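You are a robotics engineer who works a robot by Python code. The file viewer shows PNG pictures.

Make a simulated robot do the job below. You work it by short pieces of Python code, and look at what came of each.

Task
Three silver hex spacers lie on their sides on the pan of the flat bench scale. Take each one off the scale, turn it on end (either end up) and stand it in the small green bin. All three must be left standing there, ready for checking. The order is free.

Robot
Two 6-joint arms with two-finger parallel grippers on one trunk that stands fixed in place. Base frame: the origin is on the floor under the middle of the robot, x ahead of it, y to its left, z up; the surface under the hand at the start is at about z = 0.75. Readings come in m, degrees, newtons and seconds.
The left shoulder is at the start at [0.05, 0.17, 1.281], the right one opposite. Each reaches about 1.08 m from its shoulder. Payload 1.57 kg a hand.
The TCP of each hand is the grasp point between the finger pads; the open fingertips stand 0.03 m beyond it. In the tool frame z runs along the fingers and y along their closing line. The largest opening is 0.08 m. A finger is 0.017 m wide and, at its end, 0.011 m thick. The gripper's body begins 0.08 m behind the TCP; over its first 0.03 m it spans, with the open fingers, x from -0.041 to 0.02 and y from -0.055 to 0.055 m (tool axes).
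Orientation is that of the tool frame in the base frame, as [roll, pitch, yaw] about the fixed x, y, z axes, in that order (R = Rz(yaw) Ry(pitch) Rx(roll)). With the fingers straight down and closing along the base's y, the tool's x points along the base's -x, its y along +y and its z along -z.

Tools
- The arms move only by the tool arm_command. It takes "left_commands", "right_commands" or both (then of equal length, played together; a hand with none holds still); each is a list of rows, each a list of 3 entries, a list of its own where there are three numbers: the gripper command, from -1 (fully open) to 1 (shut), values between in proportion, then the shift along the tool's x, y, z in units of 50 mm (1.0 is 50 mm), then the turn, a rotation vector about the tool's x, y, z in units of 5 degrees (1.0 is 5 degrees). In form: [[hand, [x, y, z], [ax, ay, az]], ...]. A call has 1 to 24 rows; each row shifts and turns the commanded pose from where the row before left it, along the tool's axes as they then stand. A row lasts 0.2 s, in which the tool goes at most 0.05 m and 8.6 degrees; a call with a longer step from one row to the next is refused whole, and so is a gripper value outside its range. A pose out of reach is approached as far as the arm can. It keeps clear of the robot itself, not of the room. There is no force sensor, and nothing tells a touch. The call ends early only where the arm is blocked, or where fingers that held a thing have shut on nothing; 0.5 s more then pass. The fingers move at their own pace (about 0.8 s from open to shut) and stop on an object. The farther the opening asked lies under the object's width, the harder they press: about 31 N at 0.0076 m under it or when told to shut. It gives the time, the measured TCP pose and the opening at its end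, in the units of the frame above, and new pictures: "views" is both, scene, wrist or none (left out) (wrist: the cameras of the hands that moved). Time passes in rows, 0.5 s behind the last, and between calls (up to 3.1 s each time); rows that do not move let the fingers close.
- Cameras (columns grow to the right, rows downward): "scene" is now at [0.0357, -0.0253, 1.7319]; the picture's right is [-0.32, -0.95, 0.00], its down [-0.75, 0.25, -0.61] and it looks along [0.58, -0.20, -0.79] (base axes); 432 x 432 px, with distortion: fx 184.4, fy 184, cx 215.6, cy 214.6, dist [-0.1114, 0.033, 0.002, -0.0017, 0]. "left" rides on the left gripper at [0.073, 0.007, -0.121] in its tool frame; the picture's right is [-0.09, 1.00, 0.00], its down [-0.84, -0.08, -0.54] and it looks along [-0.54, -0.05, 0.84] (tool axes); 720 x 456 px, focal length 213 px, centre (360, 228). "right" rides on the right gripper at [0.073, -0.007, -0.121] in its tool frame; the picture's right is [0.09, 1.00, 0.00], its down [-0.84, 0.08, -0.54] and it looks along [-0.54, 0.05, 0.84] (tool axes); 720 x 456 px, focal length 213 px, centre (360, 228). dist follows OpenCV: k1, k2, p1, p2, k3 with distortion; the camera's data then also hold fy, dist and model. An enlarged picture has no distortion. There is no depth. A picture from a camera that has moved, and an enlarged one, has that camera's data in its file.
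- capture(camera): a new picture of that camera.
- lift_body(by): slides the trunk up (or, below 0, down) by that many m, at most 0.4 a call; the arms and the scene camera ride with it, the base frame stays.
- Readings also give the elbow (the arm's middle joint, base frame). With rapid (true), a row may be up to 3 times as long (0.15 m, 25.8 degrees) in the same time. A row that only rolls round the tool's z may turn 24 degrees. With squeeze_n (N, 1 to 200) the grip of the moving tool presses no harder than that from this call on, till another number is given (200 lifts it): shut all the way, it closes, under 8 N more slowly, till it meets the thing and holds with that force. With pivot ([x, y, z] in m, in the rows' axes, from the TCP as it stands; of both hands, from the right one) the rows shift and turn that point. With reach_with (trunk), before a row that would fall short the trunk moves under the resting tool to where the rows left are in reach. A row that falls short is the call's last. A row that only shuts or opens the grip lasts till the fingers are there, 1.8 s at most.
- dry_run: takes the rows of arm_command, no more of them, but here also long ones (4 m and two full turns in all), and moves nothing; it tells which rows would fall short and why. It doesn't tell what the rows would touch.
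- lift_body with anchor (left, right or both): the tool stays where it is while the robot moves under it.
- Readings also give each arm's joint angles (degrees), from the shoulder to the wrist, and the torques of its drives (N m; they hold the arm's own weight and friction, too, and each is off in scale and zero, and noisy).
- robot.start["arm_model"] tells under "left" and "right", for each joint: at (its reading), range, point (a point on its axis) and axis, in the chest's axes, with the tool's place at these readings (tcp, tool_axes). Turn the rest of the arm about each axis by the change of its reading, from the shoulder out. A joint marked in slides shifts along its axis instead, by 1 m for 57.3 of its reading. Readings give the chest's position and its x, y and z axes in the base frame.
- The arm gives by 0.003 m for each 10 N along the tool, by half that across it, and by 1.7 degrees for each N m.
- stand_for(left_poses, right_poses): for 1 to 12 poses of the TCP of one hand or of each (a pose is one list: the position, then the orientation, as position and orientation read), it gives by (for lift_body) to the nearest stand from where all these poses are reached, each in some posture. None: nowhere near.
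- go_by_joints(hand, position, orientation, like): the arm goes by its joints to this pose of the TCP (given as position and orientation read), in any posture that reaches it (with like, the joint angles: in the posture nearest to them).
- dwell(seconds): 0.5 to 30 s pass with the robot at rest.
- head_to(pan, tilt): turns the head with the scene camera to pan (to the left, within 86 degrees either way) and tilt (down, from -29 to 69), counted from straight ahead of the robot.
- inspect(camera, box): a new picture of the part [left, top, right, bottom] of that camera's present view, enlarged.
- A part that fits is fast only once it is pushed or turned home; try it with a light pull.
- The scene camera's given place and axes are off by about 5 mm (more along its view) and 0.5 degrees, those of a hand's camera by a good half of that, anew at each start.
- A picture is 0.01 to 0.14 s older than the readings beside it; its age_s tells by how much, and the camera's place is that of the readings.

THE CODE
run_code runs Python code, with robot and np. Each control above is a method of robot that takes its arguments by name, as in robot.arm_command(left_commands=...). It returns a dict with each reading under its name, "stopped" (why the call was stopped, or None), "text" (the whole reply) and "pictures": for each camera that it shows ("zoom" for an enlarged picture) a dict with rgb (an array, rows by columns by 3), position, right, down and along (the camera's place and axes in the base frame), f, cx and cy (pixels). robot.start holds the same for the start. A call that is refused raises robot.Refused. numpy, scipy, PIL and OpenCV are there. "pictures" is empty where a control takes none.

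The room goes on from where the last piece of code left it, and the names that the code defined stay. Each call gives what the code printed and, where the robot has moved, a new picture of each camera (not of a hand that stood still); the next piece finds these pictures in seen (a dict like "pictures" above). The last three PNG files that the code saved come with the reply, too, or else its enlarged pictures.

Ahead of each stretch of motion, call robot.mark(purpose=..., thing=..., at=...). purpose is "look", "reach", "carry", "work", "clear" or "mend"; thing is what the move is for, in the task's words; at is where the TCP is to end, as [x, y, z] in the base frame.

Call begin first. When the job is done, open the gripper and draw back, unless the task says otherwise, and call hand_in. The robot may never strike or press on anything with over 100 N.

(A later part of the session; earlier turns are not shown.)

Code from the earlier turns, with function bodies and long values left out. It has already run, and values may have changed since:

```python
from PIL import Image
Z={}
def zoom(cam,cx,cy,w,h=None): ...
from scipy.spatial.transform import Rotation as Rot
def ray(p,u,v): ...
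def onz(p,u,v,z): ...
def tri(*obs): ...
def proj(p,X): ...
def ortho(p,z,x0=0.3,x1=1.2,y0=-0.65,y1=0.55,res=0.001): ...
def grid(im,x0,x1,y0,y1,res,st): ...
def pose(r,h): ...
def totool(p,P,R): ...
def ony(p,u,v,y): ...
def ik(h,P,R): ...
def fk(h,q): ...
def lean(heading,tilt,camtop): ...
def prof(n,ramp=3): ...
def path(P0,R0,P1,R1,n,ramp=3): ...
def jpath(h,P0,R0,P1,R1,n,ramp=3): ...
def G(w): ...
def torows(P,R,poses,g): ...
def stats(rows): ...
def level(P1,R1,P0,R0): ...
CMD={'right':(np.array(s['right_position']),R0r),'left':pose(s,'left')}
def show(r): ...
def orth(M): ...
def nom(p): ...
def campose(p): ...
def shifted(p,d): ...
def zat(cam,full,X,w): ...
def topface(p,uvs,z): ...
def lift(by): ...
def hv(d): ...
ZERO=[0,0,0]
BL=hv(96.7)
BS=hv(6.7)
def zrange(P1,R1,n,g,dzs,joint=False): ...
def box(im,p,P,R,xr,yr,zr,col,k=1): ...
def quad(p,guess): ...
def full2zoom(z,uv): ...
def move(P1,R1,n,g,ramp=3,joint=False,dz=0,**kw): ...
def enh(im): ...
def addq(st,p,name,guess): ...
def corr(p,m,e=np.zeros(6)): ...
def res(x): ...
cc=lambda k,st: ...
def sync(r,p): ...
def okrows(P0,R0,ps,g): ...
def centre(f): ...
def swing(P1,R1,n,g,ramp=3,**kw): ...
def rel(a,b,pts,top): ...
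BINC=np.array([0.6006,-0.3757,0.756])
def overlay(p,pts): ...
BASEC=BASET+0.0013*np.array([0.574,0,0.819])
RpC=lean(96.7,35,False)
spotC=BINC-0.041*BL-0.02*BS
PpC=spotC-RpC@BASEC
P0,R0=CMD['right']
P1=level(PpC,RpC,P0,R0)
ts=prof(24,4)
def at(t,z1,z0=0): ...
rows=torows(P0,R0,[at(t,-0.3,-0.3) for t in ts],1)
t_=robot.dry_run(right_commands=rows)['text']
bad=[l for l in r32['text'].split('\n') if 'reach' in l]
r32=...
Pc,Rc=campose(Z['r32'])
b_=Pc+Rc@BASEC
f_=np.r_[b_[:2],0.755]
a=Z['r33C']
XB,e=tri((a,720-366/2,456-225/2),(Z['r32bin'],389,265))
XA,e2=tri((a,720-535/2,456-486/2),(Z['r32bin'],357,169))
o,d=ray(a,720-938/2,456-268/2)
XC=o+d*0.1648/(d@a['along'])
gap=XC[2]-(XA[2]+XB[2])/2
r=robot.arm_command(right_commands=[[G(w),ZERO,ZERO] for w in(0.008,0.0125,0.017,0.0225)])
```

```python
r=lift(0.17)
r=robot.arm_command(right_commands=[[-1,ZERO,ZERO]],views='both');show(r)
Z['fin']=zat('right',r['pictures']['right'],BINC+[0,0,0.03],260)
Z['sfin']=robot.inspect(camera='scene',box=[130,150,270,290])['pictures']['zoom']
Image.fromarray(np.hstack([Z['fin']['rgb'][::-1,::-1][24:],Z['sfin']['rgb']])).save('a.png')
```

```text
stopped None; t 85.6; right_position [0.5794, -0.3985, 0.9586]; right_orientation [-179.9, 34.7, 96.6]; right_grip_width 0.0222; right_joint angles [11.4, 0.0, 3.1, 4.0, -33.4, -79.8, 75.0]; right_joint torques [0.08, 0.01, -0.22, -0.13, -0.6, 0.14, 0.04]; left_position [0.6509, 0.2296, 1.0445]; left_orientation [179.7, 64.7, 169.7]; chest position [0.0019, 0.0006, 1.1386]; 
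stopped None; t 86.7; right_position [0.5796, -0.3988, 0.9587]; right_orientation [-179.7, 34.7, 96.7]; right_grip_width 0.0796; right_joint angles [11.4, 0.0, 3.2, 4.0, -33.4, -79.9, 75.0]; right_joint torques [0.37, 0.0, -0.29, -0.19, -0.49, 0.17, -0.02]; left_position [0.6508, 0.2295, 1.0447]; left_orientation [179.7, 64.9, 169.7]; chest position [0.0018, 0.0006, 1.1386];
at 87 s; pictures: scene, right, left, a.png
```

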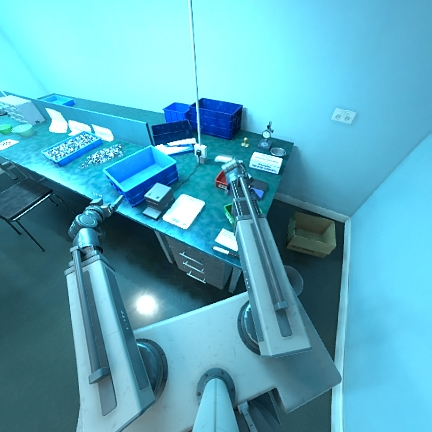

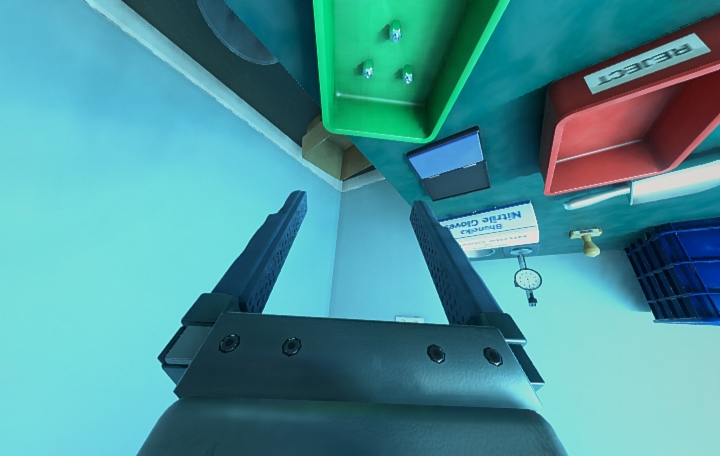

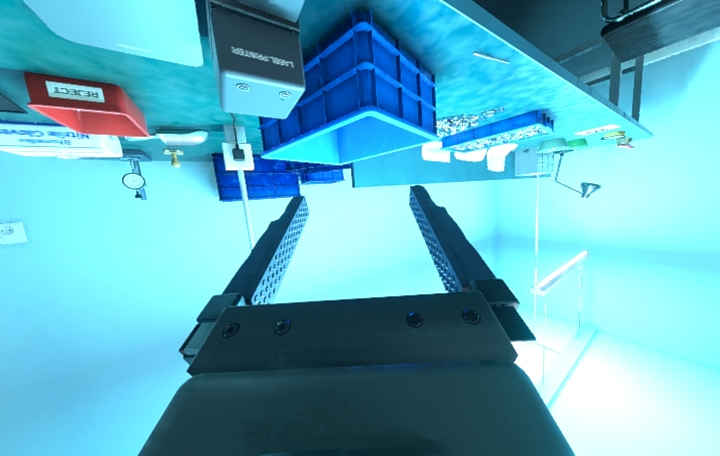

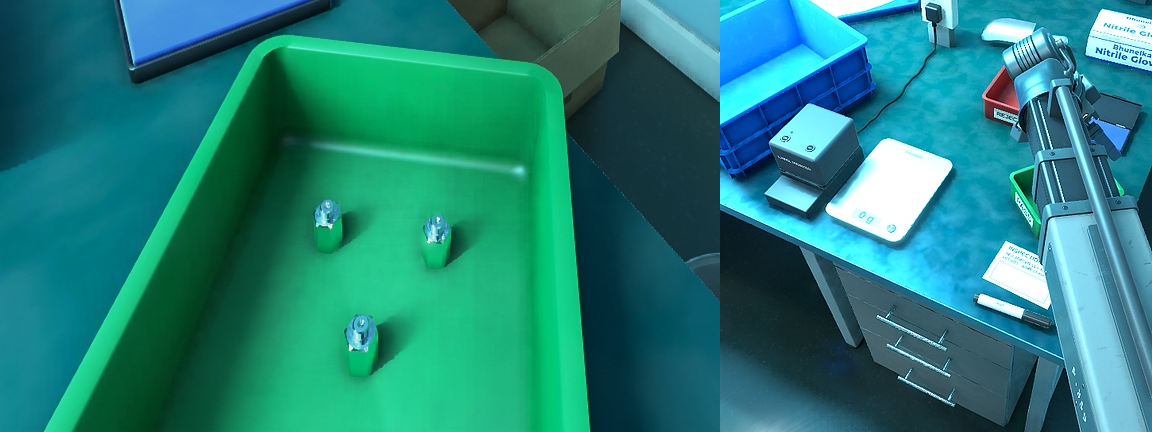

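Request:
hand_in()

```text
Handed in.
```

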